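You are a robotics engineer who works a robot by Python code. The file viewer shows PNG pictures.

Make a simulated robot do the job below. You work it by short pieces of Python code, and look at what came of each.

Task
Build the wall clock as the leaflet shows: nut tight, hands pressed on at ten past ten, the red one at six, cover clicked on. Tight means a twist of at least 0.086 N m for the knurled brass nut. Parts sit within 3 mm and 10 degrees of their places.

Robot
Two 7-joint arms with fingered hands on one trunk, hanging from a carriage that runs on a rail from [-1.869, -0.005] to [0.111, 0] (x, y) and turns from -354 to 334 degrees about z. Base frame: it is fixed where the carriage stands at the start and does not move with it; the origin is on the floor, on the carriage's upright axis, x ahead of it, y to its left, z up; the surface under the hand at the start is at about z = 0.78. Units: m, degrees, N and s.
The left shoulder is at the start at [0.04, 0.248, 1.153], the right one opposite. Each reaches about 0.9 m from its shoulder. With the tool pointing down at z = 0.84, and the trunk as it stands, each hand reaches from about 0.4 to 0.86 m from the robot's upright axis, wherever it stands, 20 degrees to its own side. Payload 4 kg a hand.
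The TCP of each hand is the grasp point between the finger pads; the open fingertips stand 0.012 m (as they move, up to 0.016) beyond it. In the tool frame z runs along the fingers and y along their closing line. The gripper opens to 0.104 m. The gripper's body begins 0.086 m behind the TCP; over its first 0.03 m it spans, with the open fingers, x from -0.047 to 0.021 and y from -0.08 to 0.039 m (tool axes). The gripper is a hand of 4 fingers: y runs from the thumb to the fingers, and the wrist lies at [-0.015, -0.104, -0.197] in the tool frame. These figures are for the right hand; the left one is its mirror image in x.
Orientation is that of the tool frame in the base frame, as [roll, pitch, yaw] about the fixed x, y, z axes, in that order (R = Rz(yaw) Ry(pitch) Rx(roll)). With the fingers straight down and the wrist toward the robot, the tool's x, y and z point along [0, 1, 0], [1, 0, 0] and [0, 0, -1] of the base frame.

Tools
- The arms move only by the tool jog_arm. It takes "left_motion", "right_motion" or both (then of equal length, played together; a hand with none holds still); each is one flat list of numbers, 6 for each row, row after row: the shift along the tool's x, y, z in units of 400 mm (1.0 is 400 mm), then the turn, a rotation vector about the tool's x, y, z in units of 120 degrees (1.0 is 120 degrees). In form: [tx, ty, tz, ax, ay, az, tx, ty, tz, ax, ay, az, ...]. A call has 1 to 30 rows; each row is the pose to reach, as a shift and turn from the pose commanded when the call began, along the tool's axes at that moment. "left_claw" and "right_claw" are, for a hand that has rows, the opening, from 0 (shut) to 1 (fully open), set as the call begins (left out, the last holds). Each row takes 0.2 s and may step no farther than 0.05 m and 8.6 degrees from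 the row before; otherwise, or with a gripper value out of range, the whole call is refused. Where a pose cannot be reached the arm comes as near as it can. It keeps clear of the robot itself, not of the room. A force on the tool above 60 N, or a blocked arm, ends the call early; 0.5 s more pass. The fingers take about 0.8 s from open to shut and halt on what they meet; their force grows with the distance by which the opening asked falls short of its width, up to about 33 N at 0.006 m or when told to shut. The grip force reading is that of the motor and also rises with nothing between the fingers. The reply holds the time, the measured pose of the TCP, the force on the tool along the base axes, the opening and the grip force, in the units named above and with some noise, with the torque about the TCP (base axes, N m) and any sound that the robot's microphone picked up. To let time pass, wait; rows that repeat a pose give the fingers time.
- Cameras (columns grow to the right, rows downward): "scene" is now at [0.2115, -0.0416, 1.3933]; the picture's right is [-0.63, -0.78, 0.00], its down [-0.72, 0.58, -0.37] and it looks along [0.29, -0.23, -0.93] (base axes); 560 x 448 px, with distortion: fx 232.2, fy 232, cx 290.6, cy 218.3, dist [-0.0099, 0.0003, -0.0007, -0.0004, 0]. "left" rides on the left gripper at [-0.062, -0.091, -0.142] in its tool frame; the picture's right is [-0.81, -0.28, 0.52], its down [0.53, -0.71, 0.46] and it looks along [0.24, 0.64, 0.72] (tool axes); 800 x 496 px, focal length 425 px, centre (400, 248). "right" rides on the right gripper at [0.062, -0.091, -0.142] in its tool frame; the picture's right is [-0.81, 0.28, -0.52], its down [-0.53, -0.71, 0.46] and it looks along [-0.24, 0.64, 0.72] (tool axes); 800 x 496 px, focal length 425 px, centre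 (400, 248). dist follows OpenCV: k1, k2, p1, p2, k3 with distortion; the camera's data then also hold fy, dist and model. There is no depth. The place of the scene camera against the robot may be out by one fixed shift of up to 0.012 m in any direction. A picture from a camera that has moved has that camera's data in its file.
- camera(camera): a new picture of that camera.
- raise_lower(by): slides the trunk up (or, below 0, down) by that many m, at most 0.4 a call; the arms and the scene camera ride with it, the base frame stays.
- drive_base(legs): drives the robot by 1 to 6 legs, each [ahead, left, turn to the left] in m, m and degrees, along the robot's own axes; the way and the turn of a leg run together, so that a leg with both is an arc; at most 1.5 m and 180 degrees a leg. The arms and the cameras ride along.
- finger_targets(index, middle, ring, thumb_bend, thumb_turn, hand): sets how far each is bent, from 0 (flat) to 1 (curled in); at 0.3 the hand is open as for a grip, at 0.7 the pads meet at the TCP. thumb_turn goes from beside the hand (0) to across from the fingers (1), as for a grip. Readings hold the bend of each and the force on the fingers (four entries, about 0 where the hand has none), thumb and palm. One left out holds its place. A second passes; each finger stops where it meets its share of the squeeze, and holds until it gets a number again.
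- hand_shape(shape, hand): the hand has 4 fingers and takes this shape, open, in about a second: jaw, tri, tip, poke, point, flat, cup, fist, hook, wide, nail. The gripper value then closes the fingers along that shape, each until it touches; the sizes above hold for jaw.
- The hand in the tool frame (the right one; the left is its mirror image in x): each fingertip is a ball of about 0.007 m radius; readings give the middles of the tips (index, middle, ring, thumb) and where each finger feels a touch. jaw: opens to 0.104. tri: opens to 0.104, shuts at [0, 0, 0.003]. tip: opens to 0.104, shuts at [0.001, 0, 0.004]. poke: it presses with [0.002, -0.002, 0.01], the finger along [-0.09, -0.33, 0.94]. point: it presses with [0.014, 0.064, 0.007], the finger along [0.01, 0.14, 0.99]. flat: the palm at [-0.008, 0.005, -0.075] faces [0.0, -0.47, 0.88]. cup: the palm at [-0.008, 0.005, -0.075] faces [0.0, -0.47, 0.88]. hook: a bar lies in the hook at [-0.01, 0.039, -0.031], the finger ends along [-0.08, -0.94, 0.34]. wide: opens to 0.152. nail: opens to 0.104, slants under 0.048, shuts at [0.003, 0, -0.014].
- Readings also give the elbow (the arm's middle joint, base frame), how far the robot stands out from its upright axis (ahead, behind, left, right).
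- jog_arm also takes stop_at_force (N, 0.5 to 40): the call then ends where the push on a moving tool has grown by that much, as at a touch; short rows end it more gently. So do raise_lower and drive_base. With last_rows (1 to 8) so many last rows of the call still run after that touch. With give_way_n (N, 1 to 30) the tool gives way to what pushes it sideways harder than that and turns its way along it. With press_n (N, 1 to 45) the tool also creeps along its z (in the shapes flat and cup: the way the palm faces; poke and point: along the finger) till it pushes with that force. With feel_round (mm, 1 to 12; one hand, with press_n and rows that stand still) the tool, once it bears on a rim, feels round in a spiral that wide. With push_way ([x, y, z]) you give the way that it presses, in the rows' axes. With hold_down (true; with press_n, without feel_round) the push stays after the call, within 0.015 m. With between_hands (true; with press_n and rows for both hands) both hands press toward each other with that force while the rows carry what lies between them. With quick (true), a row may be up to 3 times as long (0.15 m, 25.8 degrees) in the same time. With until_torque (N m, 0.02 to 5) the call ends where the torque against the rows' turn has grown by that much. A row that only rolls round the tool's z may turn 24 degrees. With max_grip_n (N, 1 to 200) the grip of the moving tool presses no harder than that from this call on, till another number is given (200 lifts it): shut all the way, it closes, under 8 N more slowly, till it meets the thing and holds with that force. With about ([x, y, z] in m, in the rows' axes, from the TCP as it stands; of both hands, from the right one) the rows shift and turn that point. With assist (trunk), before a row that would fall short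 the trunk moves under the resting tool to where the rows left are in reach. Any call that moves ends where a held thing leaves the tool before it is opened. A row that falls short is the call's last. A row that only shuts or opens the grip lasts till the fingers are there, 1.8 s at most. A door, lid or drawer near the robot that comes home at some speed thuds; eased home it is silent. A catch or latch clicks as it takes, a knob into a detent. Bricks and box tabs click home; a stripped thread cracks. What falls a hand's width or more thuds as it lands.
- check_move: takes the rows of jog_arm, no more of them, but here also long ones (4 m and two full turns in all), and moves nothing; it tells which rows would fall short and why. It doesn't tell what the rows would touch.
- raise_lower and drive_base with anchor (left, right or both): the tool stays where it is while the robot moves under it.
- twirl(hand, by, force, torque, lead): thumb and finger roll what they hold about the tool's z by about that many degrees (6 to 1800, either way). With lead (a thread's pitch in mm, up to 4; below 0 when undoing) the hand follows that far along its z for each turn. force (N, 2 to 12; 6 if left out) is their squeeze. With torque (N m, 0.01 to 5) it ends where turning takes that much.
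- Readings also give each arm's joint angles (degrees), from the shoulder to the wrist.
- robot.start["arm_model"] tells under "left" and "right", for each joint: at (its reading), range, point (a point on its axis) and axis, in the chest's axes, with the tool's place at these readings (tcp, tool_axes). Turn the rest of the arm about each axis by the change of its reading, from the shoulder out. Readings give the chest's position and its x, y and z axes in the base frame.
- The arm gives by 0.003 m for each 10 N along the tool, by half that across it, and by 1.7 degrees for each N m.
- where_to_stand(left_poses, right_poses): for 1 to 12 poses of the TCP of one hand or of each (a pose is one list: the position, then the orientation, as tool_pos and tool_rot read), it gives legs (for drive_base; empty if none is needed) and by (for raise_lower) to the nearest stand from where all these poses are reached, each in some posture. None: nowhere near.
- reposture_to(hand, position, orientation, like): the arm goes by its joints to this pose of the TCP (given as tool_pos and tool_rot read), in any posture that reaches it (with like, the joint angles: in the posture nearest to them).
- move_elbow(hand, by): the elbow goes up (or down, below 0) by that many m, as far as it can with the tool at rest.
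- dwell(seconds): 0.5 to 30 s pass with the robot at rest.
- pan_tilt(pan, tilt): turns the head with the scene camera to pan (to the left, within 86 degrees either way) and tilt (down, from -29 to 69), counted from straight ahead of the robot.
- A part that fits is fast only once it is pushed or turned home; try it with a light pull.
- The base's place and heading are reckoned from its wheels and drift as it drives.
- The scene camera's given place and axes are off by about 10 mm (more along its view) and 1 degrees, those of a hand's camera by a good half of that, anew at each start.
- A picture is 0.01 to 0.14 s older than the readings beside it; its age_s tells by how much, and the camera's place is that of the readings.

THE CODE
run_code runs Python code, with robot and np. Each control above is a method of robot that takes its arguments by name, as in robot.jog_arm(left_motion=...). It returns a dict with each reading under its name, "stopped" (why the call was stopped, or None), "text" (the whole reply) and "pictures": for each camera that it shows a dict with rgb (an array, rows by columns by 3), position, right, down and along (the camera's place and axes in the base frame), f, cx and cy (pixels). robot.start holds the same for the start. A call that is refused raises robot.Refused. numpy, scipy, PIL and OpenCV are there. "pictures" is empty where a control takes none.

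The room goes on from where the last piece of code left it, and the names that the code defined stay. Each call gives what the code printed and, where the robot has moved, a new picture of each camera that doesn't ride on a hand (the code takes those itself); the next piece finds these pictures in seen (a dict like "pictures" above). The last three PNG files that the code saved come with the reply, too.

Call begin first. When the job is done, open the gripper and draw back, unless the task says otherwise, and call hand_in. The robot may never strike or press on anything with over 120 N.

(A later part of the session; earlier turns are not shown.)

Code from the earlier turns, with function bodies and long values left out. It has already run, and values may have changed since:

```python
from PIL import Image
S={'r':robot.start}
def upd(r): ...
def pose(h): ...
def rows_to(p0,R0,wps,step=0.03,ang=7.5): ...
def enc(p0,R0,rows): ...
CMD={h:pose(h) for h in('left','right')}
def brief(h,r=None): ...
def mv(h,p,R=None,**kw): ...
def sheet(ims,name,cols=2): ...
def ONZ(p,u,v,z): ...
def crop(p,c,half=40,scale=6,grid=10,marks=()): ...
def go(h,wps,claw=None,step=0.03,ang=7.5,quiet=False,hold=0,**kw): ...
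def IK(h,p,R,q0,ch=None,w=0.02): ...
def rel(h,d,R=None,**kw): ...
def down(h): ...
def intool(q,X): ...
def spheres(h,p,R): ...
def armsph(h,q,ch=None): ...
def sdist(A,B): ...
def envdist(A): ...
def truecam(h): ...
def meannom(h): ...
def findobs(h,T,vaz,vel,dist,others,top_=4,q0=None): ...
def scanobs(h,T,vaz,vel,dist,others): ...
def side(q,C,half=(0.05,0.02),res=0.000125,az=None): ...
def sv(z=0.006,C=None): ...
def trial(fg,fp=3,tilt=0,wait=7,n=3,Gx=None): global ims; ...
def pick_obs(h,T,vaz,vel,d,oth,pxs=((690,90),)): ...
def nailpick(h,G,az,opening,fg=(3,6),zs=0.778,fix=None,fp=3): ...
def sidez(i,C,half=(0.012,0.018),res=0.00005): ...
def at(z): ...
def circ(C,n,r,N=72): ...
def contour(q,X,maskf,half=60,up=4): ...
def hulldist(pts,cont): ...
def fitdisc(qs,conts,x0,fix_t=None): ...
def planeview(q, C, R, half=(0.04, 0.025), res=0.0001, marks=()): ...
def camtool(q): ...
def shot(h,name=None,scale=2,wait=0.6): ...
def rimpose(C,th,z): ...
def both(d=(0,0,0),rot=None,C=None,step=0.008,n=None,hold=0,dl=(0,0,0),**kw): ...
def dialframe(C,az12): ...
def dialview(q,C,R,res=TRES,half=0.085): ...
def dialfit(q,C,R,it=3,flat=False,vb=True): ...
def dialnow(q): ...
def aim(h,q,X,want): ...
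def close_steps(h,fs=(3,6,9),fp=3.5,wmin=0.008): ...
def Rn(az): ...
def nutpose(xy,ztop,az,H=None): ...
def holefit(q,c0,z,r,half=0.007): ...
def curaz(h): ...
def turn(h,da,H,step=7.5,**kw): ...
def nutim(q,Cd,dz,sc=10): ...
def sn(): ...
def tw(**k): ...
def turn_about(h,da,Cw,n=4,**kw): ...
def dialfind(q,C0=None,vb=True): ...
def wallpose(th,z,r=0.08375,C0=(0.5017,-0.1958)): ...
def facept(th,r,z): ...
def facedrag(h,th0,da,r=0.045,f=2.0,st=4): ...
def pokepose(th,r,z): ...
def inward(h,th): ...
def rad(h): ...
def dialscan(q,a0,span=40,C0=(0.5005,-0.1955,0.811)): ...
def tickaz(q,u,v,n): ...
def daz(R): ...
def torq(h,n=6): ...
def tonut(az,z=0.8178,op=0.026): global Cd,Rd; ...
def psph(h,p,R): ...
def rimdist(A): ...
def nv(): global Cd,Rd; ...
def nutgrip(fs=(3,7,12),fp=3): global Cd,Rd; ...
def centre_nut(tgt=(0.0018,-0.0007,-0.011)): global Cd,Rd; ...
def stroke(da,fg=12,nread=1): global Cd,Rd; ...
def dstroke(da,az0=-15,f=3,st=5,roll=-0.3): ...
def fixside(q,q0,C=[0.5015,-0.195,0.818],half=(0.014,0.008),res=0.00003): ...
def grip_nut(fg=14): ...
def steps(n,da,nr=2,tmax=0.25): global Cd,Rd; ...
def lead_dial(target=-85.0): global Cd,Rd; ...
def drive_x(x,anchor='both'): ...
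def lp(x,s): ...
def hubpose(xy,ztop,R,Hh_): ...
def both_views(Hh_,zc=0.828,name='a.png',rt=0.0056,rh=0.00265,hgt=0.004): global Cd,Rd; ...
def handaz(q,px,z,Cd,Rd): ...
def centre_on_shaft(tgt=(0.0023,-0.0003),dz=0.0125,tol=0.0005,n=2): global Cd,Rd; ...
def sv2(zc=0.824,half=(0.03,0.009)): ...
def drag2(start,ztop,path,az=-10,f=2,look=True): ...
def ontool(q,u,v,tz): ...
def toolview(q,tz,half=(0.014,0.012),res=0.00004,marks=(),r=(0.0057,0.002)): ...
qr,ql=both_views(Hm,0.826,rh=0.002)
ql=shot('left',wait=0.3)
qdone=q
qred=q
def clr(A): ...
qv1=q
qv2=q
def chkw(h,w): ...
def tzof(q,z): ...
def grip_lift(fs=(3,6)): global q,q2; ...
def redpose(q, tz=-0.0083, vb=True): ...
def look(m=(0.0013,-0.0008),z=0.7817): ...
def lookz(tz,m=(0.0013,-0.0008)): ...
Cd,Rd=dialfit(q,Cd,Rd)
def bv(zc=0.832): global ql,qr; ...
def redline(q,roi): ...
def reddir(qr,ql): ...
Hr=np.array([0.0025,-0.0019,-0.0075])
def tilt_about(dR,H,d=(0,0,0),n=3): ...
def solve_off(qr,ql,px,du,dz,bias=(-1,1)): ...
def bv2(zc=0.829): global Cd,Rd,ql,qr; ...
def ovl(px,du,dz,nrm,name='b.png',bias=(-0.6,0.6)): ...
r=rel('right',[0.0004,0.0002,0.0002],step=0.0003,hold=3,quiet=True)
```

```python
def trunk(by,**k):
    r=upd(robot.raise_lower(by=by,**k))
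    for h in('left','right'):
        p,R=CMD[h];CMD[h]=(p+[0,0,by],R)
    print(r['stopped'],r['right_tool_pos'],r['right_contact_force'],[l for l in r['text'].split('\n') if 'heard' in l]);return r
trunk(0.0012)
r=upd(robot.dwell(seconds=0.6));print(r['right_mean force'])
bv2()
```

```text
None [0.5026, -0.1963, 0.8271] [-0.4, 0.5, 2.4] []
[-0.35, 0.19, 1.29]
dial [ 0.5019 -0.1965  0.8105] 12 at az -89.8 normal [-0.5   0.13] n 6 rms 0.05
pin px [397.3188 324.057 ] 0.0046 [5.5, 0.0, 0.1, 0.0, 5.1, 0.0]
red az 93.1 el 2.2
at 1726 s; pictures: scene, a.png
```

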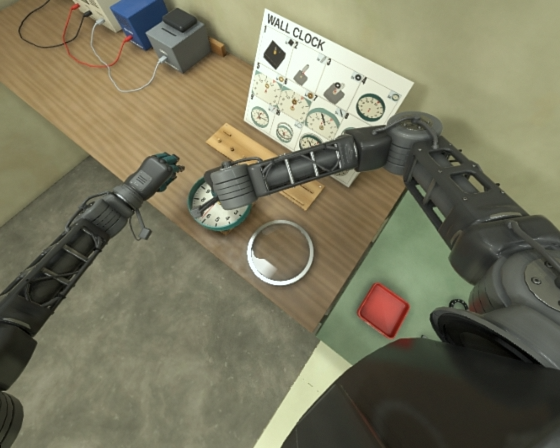

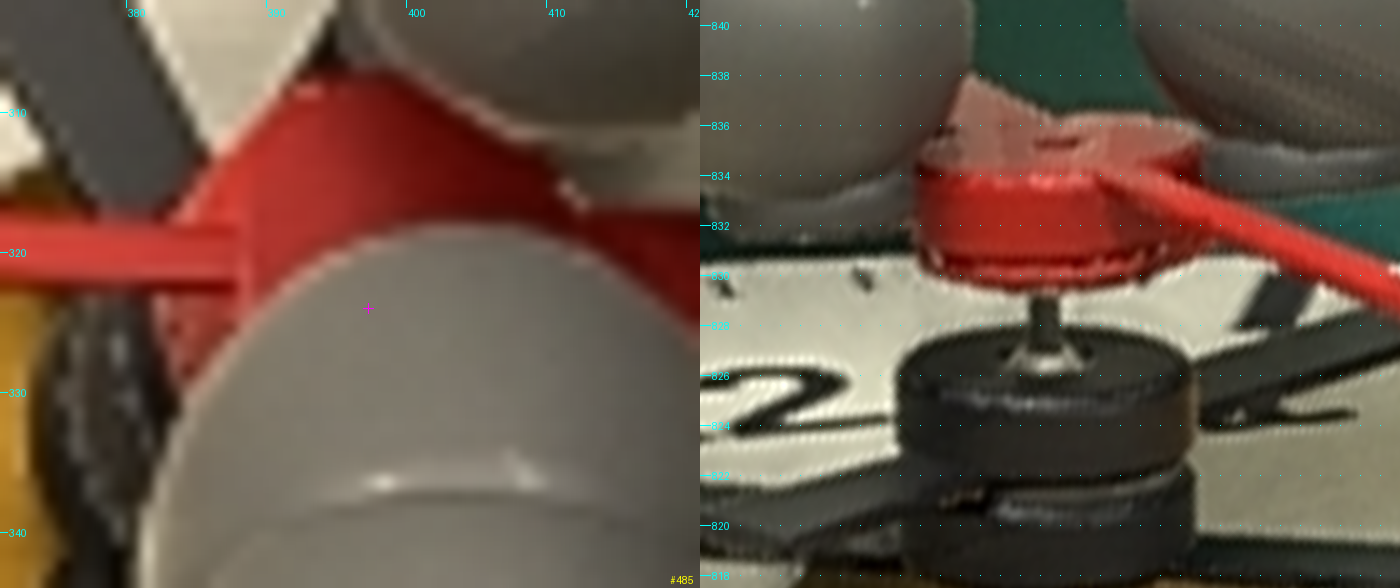

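```python
trunk(0.0015)
r=upd(robot.dwell(seconds=0.6));print(r['right_mean force'],r['chest position'])
bv2()
```

```text
None [0.5011, -0.1956, 0.8272] [0.4, -0.1, -0.8] []
[-0.09, -0.08, 0.23] [-0.0101, 0.0014, 1.1445]
dial [ 0.5018 -0.1956  0.8098] 12 at az -89.8 normal [-0.51  0.18] n 6 rms 0.05
pin px [396.2928 325.0329] 0.0047 [4.9, 0.0, 0.0, 0.0, 4.8, 0.0]
red az 93.2 el 1.3
at 1728 s; pictures: scene, a.png
```

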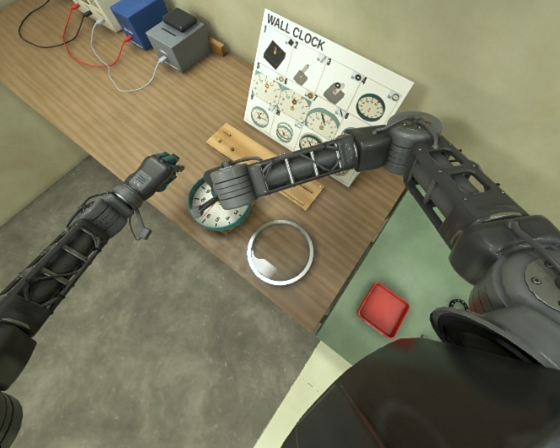

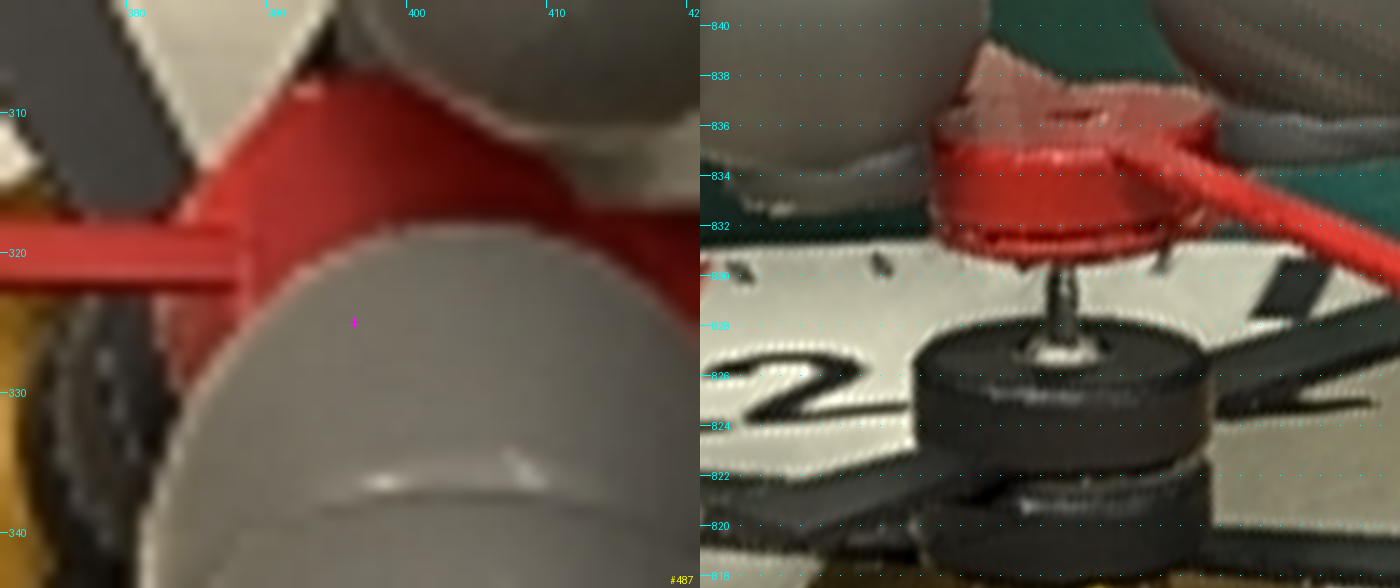

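```python
bo=ovl((400.0,322.0),(1075-1063)*4e-5,(262-113)*4e-5,(0.06,-0.04,1))
print(CMD['right'][0],pose('right')[0])
```

```text
off mm [-0.5698  0.5572  5.8912] res [ 0.13 -0.23  0.24 -0.14]
bottom hole off [-0.869   0.7567  0.9042]
[ 0.5029 -0.1956  0.8277] [ 0.5013 -0.1956  0.8274]
at 1728 s; pictures: b.png
```

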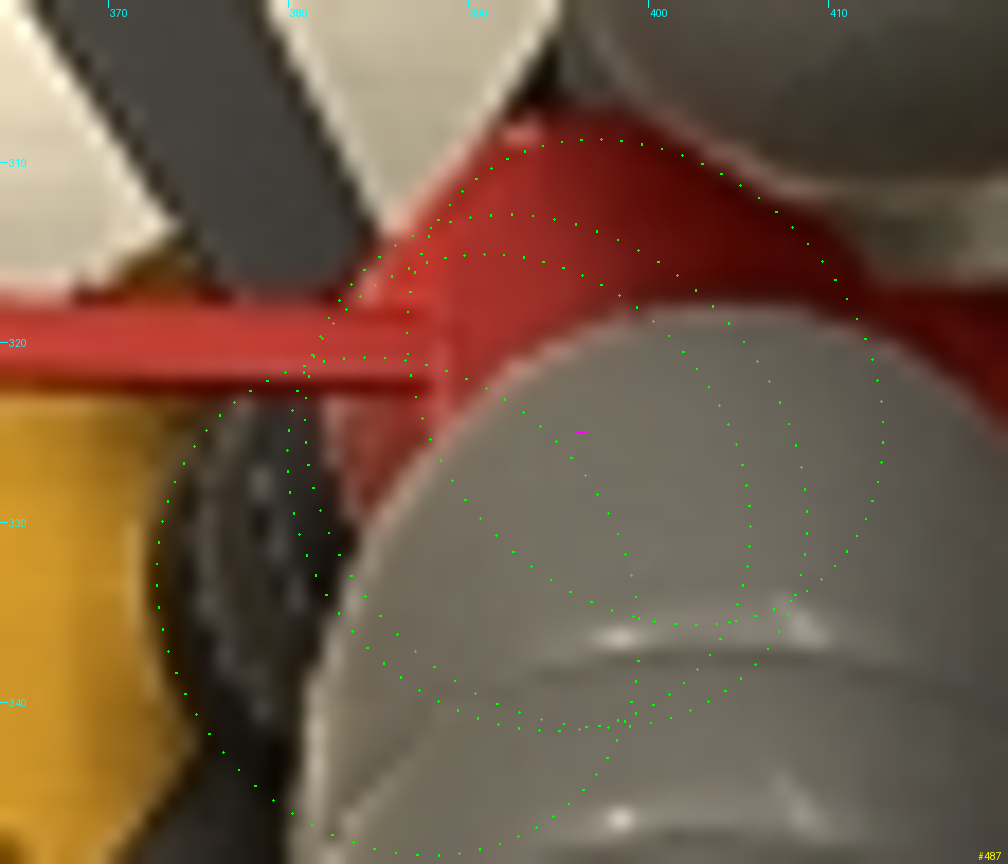

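```python
r=rel('right',[0.0007,-0.0003,0],hold=2,quiet=True);print(r['right_mean force'],r['right_tool_pos'])
bv2()
```

```text
[0.07, -0.2, -0.48] [0.5029, -0.1955, 0.8291]
dial [ 0.5021 -0.1962  0.8086] 12 at az -89.7 normal [-0.89 -0.03] n 5 rms 0.04
pin px [394.0628 326.4125] 0.0047 [4.9, 0.1, 0.0, 0.1, 4.8, 0.0]
red az 93.3 el 1.3
at 1729 s; pictures: scene, a.png
```

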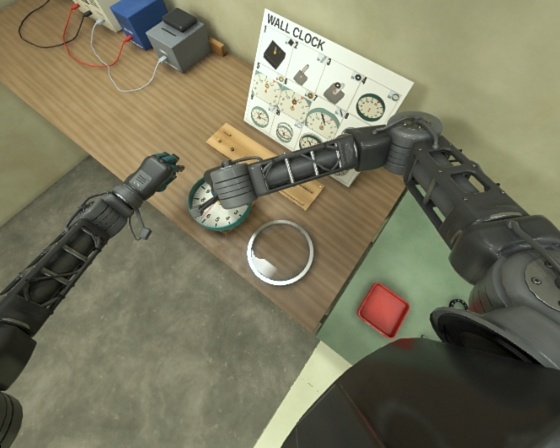

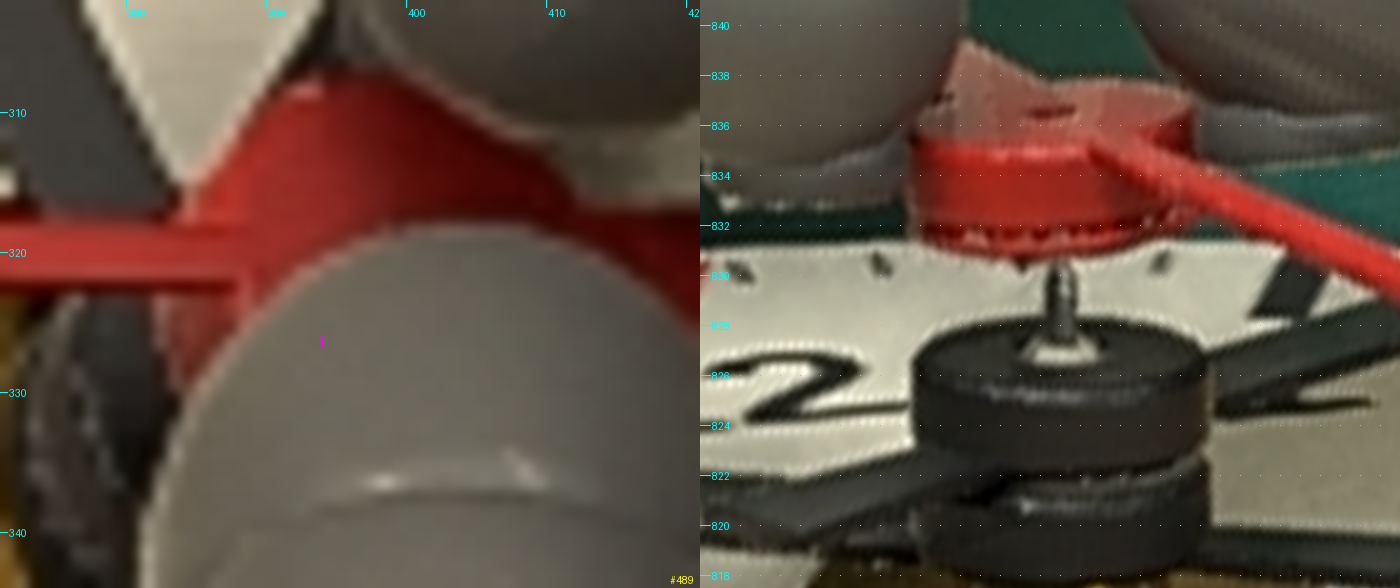

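```python
off,X0=solve_off(qr,ql,(400.5,321.2),(1051-1061)*4e-5,(262-110)*4e-5,(-0.8,0.6));print((off-np.array([0.06,-0.03,1])*0.005)*1000)
p,R=CMD['right'];dd=np.array([0.31,0.95,0])
rows=[(p+dd*s,R) for s in [0.0002,0.0004,0.0005,0.0005,0.0005,0.0006,0.0007,0.0008,0.0009,0.001]]
r=upd(robot.jog_arm(right_motion=enc(p,R,rows),press_n=1.2,push_way=down('right')));CMD['right']=pose('right');brief('right',r);print([l for l in r['text'].split('\n') if 'heard' in l])
r=upd(robot.dwell(seconds=0.6));print(r['right_mean force'])
bv2()
```

```text
off mm [ 0.1849 -0.6276  5.948 ] res [ 0.01 -0.02  0.02 -0.01]
[-0.1151 -0.4776  0.948 ]
right t 1730.9 pos [0.5021, -0.1956, 0.8272] rot [-178.7, -7.6, 66.7] F [-0.2, 0.2, -0.2] T [0.0, -0.02, -0.02] w 0.0047 ff 6.2 stopped: None
[]
[0.13, 0.07, 0.32]
dial [ 0.5013 -0.1969  0.8103] 12 at az -89.8 normal [-0.85  0.02] n 5 rms 0.04
pin px [398.1131 327.0982] 0.0049 [5.1, 0.0, 0.1, 0.0, 5.0, 0.0]
red az 88.4 el 0.3
at 1732 s; pictures: scene, a.png
```

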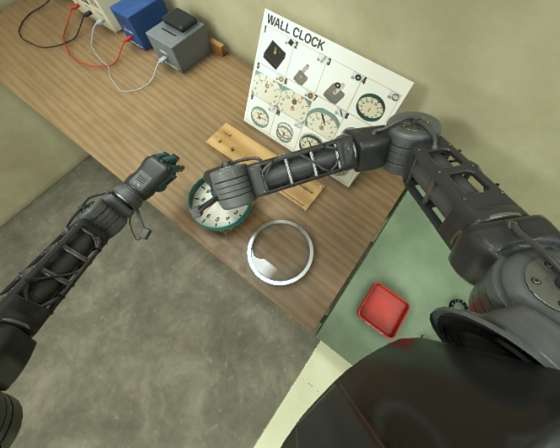

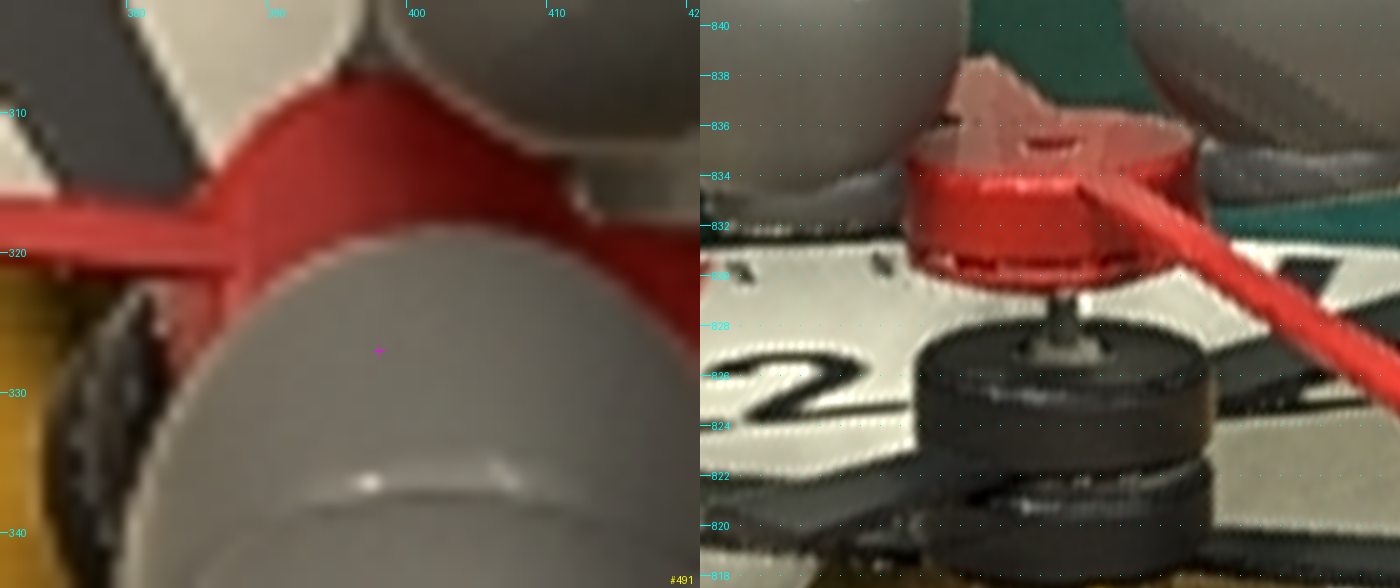

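```python
qL0=ql
def meas(vb=True):
    global qr,ql,Cd,Rd
    qr=shot('right',wait=0.2);ql=shot('left',wait=0)
    Cd,Rd=dialfit(qr,Cd,Rd,vb=False)
    I=fixside(ql,qL0,C=[0.5015,-0.195,0.829],half=(0.014,0.012),res=0.00004);im=np.asarray(I).astype(float)
    m=(im[...,0]>1.6*im[...,1])&(im[...,0]>1.6*im[...,2])&(im[...,0]>75)
    m[:,:120]=False
    col=m[:,300:360].mean(1)>0.5;vb_=np.nonzero(col)[0].max()
    le=np.median([np.nonzero(m[v])[0].min() for v in range(vb_-85,vb_-45)])
    du=(le+143-363)*4e-5;dz=(262-(vb_-148))*4e-5
    import io,contextlib
    with contextlib.redirect_stdout(io.StringIO()): off,X0=solve_off(qr,ql,(400.3,321.3),du,dz,(-0.8,0.6))
    off[0]-=0.00015
    if vb:print('du %.2f dz %.2f'%(du*1e3,dz*1e3),'off',(off*1e3).round(2),'w',S['r']['right_grip_width'])
    return off,dz,I
off,dz,I=meas()
ims=[I]
for it in range(5):
    p,R=CMD['right'];c=-np.array([off[0],off[1],0])*0.8
    rows=[(p+c*s,R) for s in (0.15,0.3,0.45,0.6,0.75,0.9,1,1)]
    r=upd(robot.jog_arm(right_motion=enc(p,R,rows),press_n=1.4,push_way=down('right')));CMD['right']=pose('right');print(r['right_contact_force'],r['stopped'],[l for l in r['text'].split('\n') if 'heard' in l])
    off,dz,I=meas();ims.append(I)
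    if dz<0.004 or r['stopped'] or r['right_grip_width']<0.004:break
sheet([i.resize((467,400)) for i in ims],'b.png',3)
bv2()
```

```text
du -0.52 dz 4.72 off [0.6  0.69 4.89] w 0.0049
[-0.7, -0.3, 0.9] None []
du 0.00 dz 5.04 off [-0.13  0.12  5.05] w 0.0049
[-0.2, 0.1, 1.5] None []
du -0.28 dz 5.00 off [0.14 0.13 5.02] w 0.0059
[-0.1, 0.0, 1.9] None []
du -0.56 dz 5.08 off [ 0.35 -0.11  5.06] w 0.0056
[0.6, -0.4, 0.9] None []
du -0.32 dz 4.92 off [0.25 0.21 4.99] w 0.0056
[-0.9, 0.1, 2.4] None []
du 0.08 dz 4.88 off [-0.03  0.65  5.02] w 0.0056
dial [ 0.503 -0.196  0.81 ] 12 at az -89.8 normal [-0.67  0.11] n 5 rms 0.04
pin px [397.6366 325.7559] 0.0056 [6.4, 0.0, 0.1, 0.1, 5.9, 0.1]
red az 90.6 el 2.6
at 1745 s; pictures: scene, b.png, a.png
```

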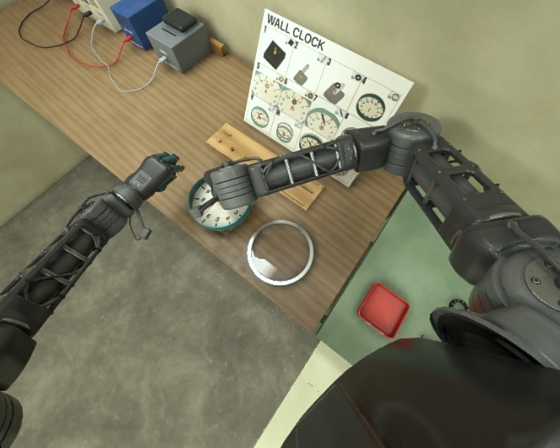

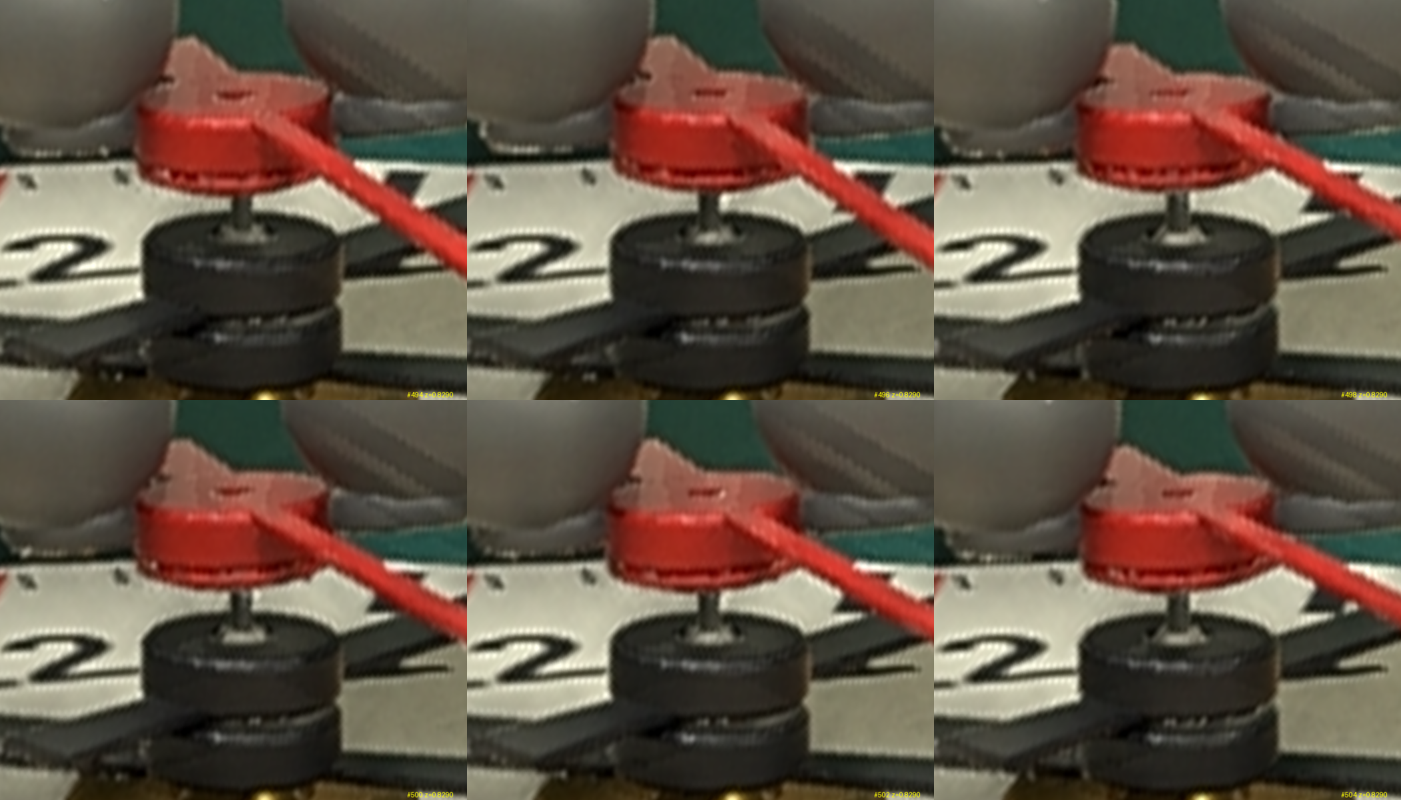

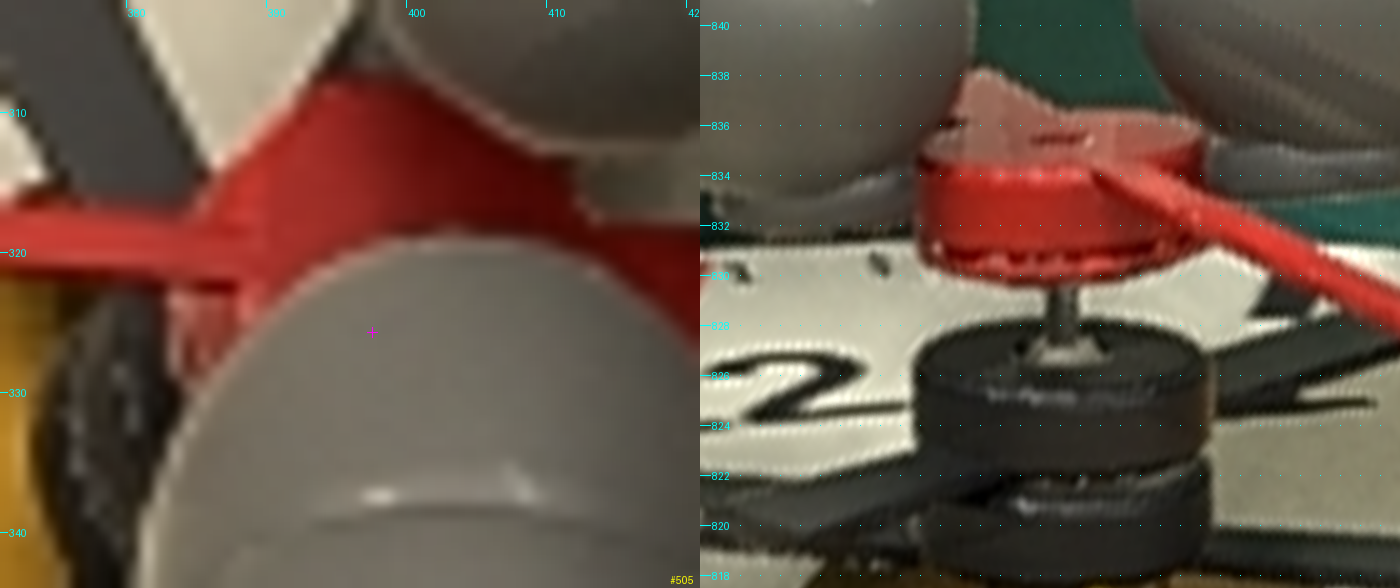

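```python
def hunt(tgts,f=1.4,gain=0.8):
    global off,dz,ims
    ims=[]
    for t in tgts:
        p,R=CMD['right'];c=(np.array([t[0],t[1],0])*1e-3-np.array([off[0],off[1],0]))*gain
        rows=[(p+c*s,R) for s in (0.15,0.3,0.45,0.6,0.75,0.9,1,1)]
        r=upd(robot.jog_arm(right_motion=enc(p,R,rows),press_n=f,push_way=down('right')));CMD['right']=pose('right');print(t,r['right_contact_force'],r['stopped'],[l for l in r['text'].split('\n') if 'heard' in l])
        off,dz,I=meas();ims.append(I)
        try:reddir(qr,ql)
        except Exception:pass
        if dz<0.004 or r['stopped'] or r['right_grip_width']<0.004:break
    sheet([i.resize((467,400)) for i in ims],'b.png',3)
hunt([(0.1,1.1),(0.1,1.4),(0.1,1.7)])
```

```text
(0.1, 1.1) [0.2, 0.4, 1.1] None []
du -0.20 dz 5.04 off [0.15 0.43 5.12] w 0.0056
red az 90.7 el 2.8
(0.1, 1.4) [-0.7, 0.0, 2.2] None []
du 0.40 dz 4.96 off [-0.28  0.97  5.14] w 0.0056
red az 90.7 el 2.4
(0.1, 1.7) [1.2, -0.6, 2.1] None []
du 0.48 dz 4.48 off [0.11 1.87 4.98] w 0.0056
red az 90.8 el 0.8
at 1752 s; pictures: scene, b.png
```

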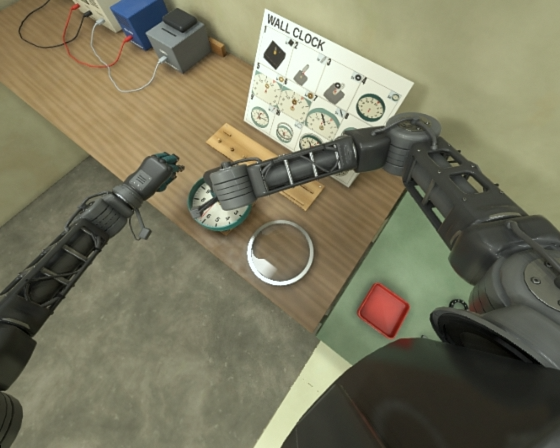

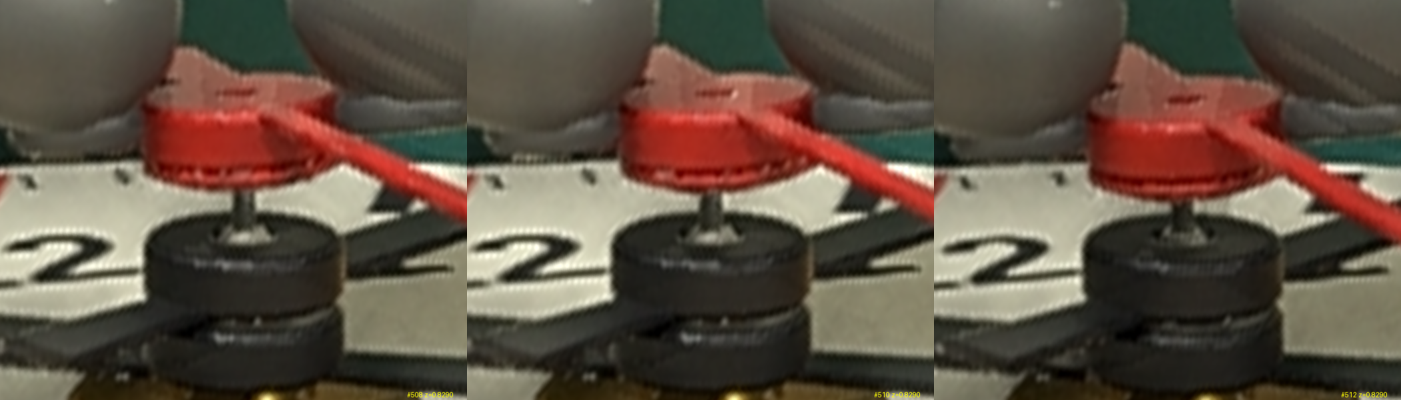

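```python
r=upd(robot.dwell(seconds=1));print(r['right_mean force'])
bv2()
bo=ovl((400.3,321.3),0.0004,0.0045,(0.04,-0.02,1))
```

```text
[0.63, -0.7, 2.65]
dial [ 0.5028 -0.1965  0.8094] 12 at az -89.8 normal [-0.76  0.06] n 5 rms 0.04
pin px [400.3725 326.6067] 0.0056 [6.6, 0.0, 0.0, 0.1, 5.4, 0.0]
red az 90.8 el 0.8
off mm [0.302  1.9135 4.977 ] res [-0.04  0.07 -0.07  0.04]
bottom hole off [ 0.1022  2.0134 -0.018 ]
at 1753 s; pictures: scene, a.png, b.png
```

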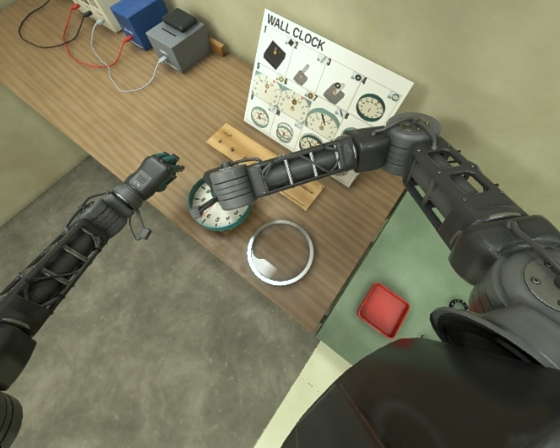

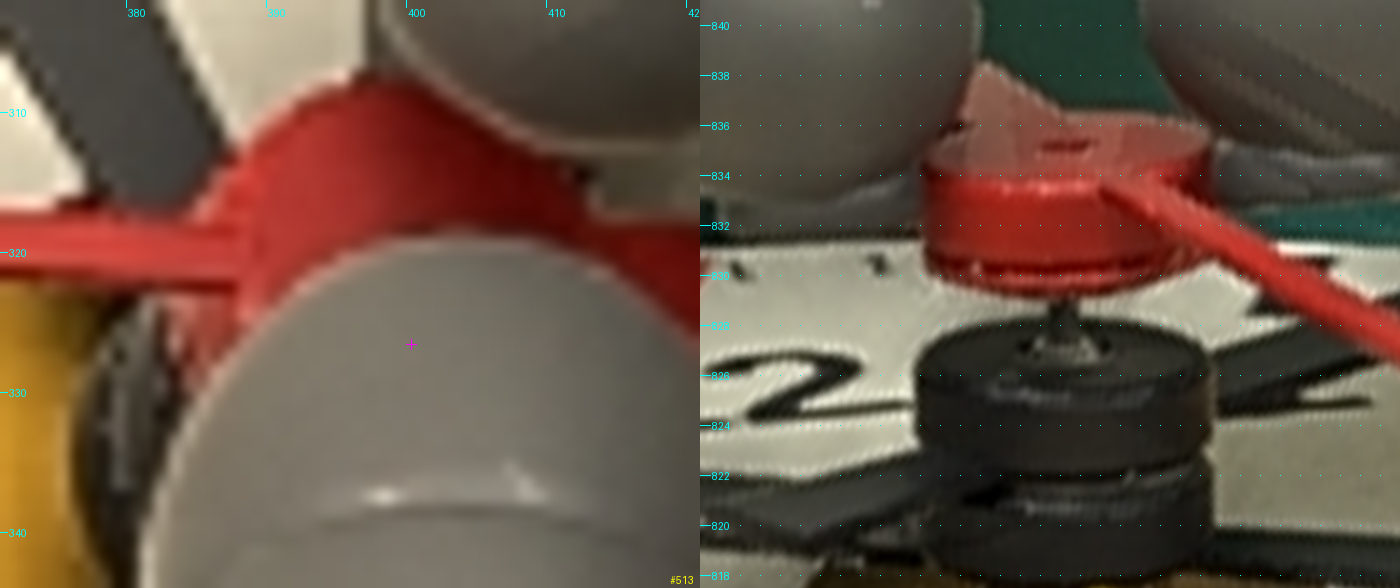

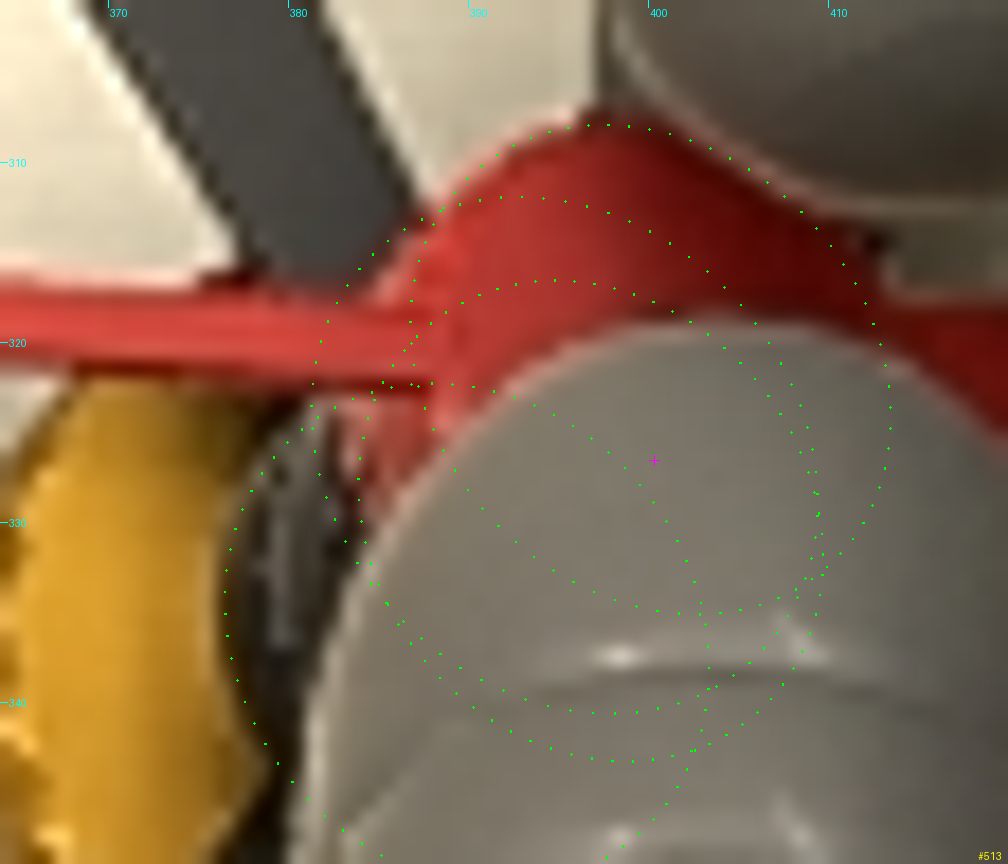

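```python
def hunt(tgts,f=1.5,gain=0.8):
    global off,dz,ims
    ims=[]
    for t in tgts:
        p,R=CMD['right'];c=(np.array([t[0],t[1],0])*1e-3-np.array([off[0],off[1],0]))*gain
        rows=[(p+c*s,R) for s in (0.15,0.3,0.45,0.6,0.75,0.9,1,1,1,1,1,1)]
        r=upd(robot.jog_arm(right_motion=enc(p,R,rows),press_n=f,push_way=down('right')));CMD['right']=pose('right');print(t,r['right_mean force'],r['stopped'],[l for l in r['text'].split('\n') if 'heard' in l])
        off,dz,I=meas();ims.append(I)
        try:reddir(qr,ql)
        except Exception:pass
        if dz<0.0042 or r['stopped'] or r['right_grip_width']<0.004:break
    sheet([i.resize((467,400)) for i in ims],'b.png',3)
hunt([(0.5,1.0),(0.5,1.0),(0.5,0.9)])
```

```text
(0.5, 1.0) [-0.43, 0.0, 1.61] None []
du -0.08 dz 4.60 off [0.48 1.51 4.99] w 0.0056
red az 90.8 el 0.9
(0.5, 1.0) [-0.24, 0.13, 1.53] None []
du -0.38 dz 4.72 off [0.85 1.59 5.16] w 0.0056
red az 94.6 el 2.2
(0.5, 0.9) [0.03, 0.07, 1.29] None []
du -0.26 dz 5.00 off [0.43 0.82 5.23] w 0.0051
red az 95.3 el 1.9
at 1762 s; pictures: scene, b.png
```

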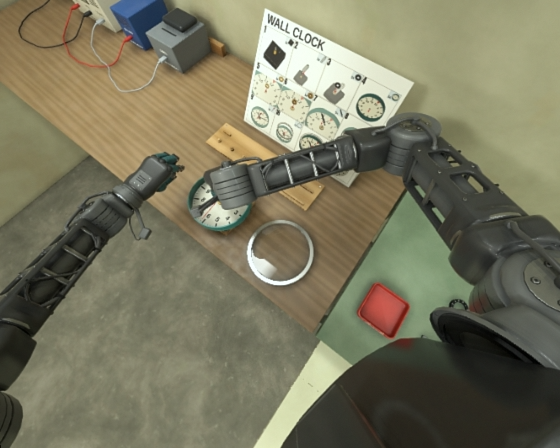

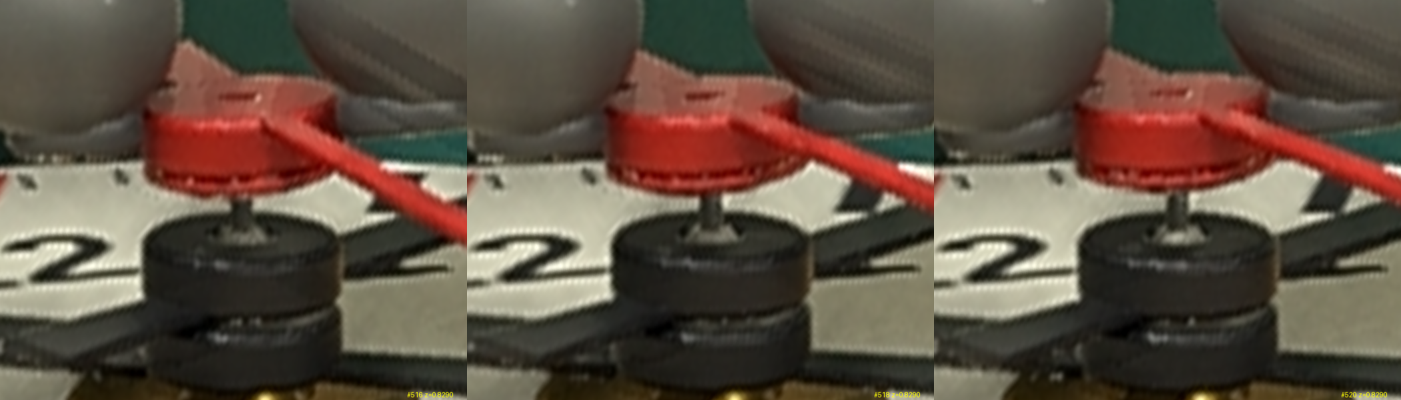

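```python
r=rel('right',[0,0,0.004],step=0.002)
def zc(q,c,half,s):
    im=Image.fromarray(q['rgb']).crop((c[0]-half[0],c[1]-half[1],c[0]+half[0],c[1]+half[1]));return im.resize((im.width*s,im.height*s),Image.BICUBIC)
ims=[zc(qred,(585,412),(35,35),9),zc(qv1,(430,118),(35,35),9),zc(qdone,(455,100),(35,35),9),zc(qdone,(515,102),(21,21),15),zc(qv2,(446,102),(35,35),9),zc(qred,(400,74),(35,35),9)]
sheet(ims,'a.png',3)
```

```text
right t 1763.2 pos [0.5041, -0.195, 0.831] rot [-178.5, -7.5, 66.7] F [-0.2, 0.5, 0.7] T [-0.02, -0.01, 0.0] w 0.0049 ff 5.8 stopped: None
at 1763 s; pictures: scene, a.png
```

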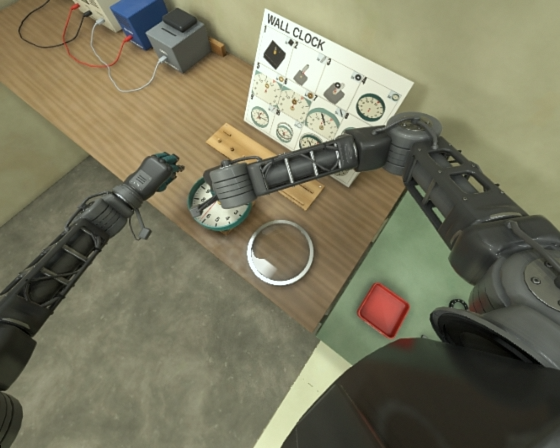

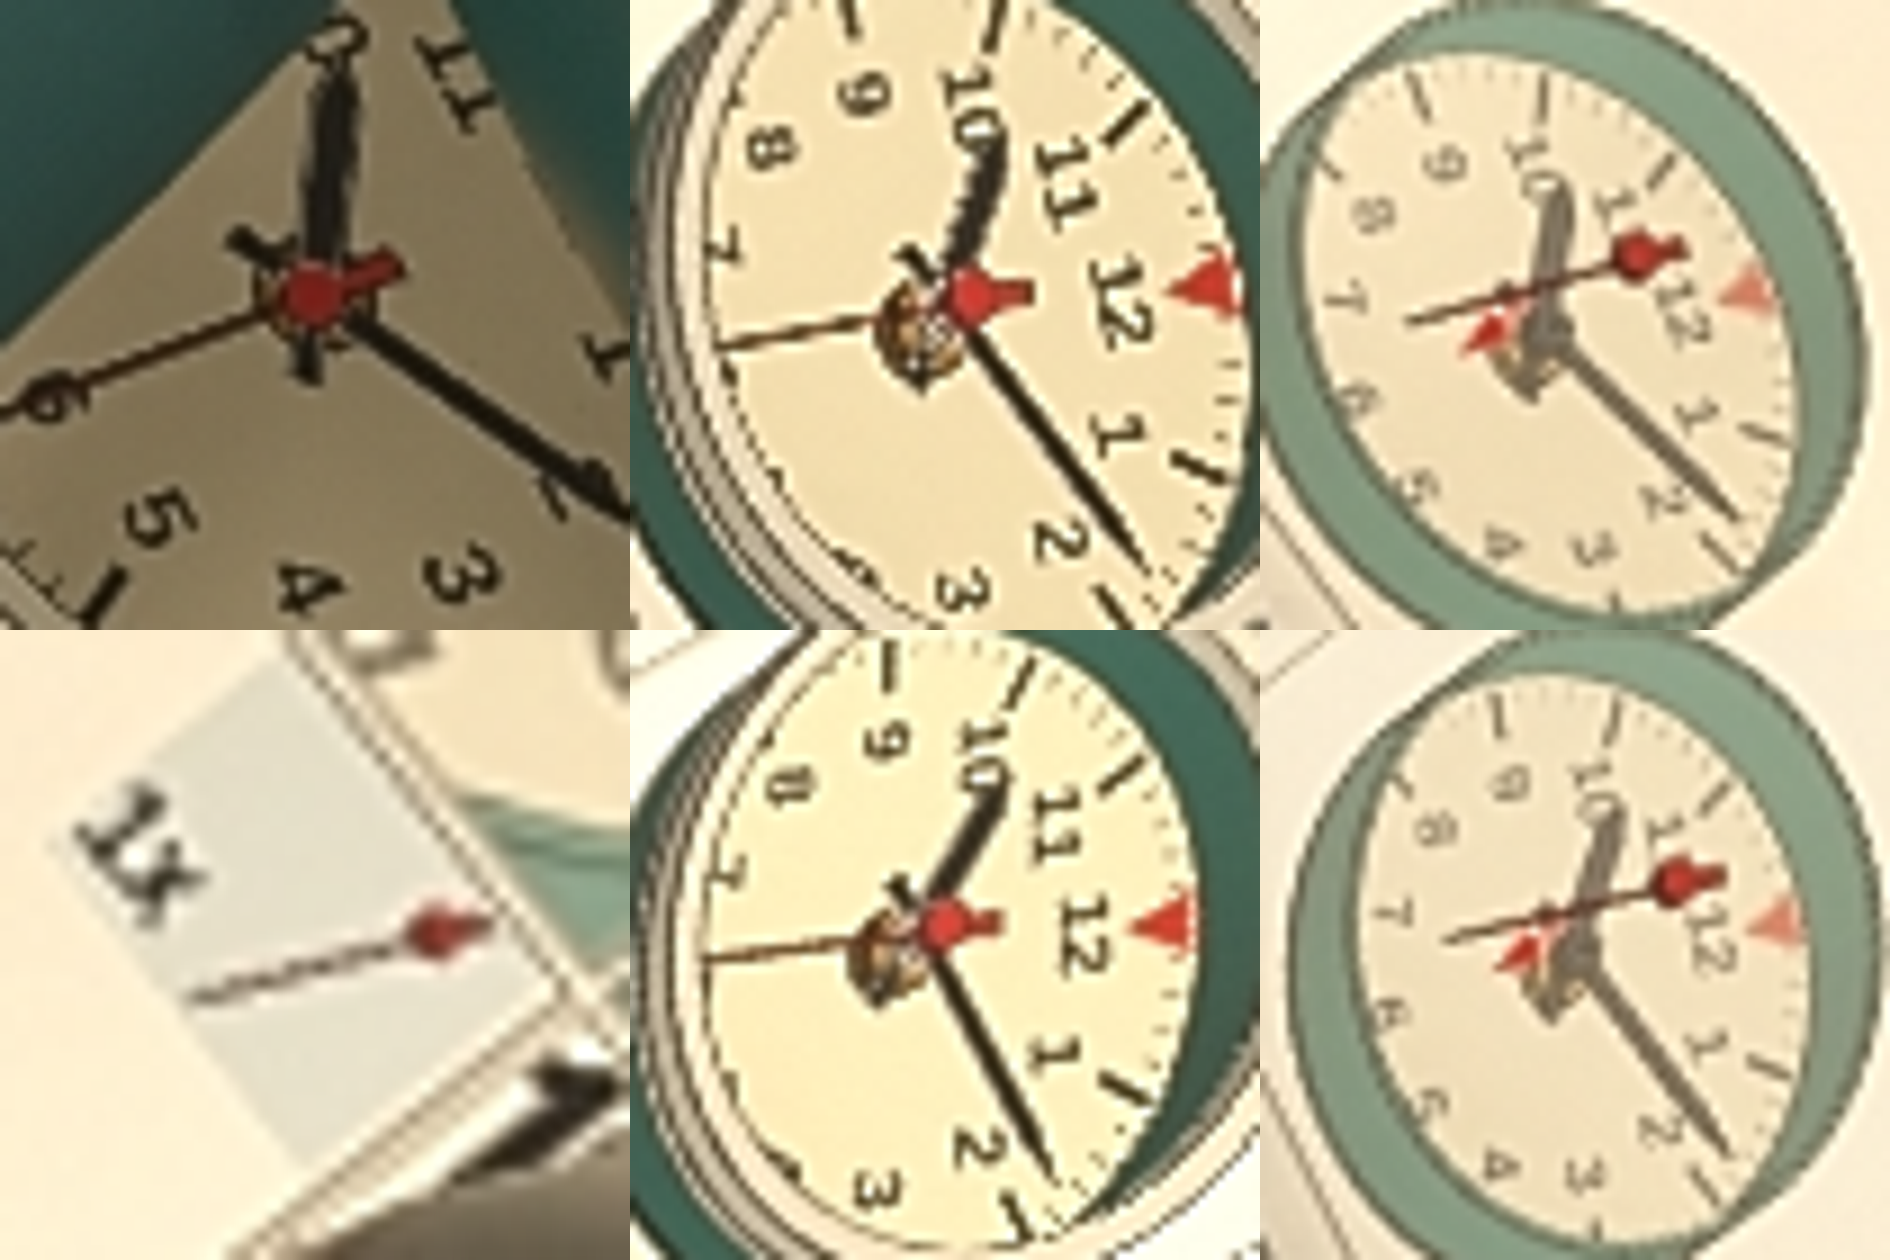

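```python
rel('right',[0,0,0.03],step=0.005,quiet=True)
p,R=CMD['right'];T=np.array([0.50,-0.205,0.93])
pr=T-R@Hr
qq,_=IK('right',pr,R,np.array(S['r']['right_joint angles']),w=0.3)
oth=[spheres('right',pr,R),armsph('right',qq)]
pU,RU=pick_obs('left',T,-108,-18,0.17,oth,pxs=((690,90),))
r=mv('right',pr,R,step=0.006);print(r['right_finger forces'])
p0,R0=CMD['left'];wp=[(p0+[0.01,0.01,0.04],R0),(pU,RU)]
rows=rows_to(p0,R0,wp,0.02,7);cl=min(min(sdist(spheres('left',a,b),o) for o in oth) for a,b in rows);print(cl,min(envdist(spheres('left',a,b)) for a,b in rows))
if cl>0.02:
    go('left',wp,step=0.02)
    q=shot('left',wait=0.3)
    sheet([sidez(q,T,(0.0175,0.015),0.00005),Image.fromarray(q['rgb'])],'a.png',2)
print(ONZ(qdone,229,57,0.786),ONZ(qdone,328,54,0.786))
```

```text
env 0.061 oth 0.061 [ 0.632 -0.197  0.944] [104.  -8.  10.] cam [ 0.55  -0.051  0.877] [ 52.  19. -62.  57.   4.  48.  45.] 0.0
right t 1767.2 pos [0.5013, -0.206, 0.9203] rot [-178.5, -7.5, 66.7] F [-0.6, 0.4, -0.2] T [0.0, -0.01, -0.03] w 0.0054 ff 6.4 stopped: None
[4.9, 0.0, 0.1, 0.0, 4.8, 0.0]
0.04834858476910808 0.052499354071362844
left t 1769.3 pos [0.632, -0.1995, 0.944] rot [104.1, -8.3, 10.1] F [0.5, -0.5, -0.5] T [-0.03, 0.0, 0.01] w 0.0003 ff 0.1 stopped: None
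[ 0.7034 -0.3236  0.786 ] [ 0.7033 -0.4233  0.786 ]
at 1770 s; pictures: scene, a.png
```

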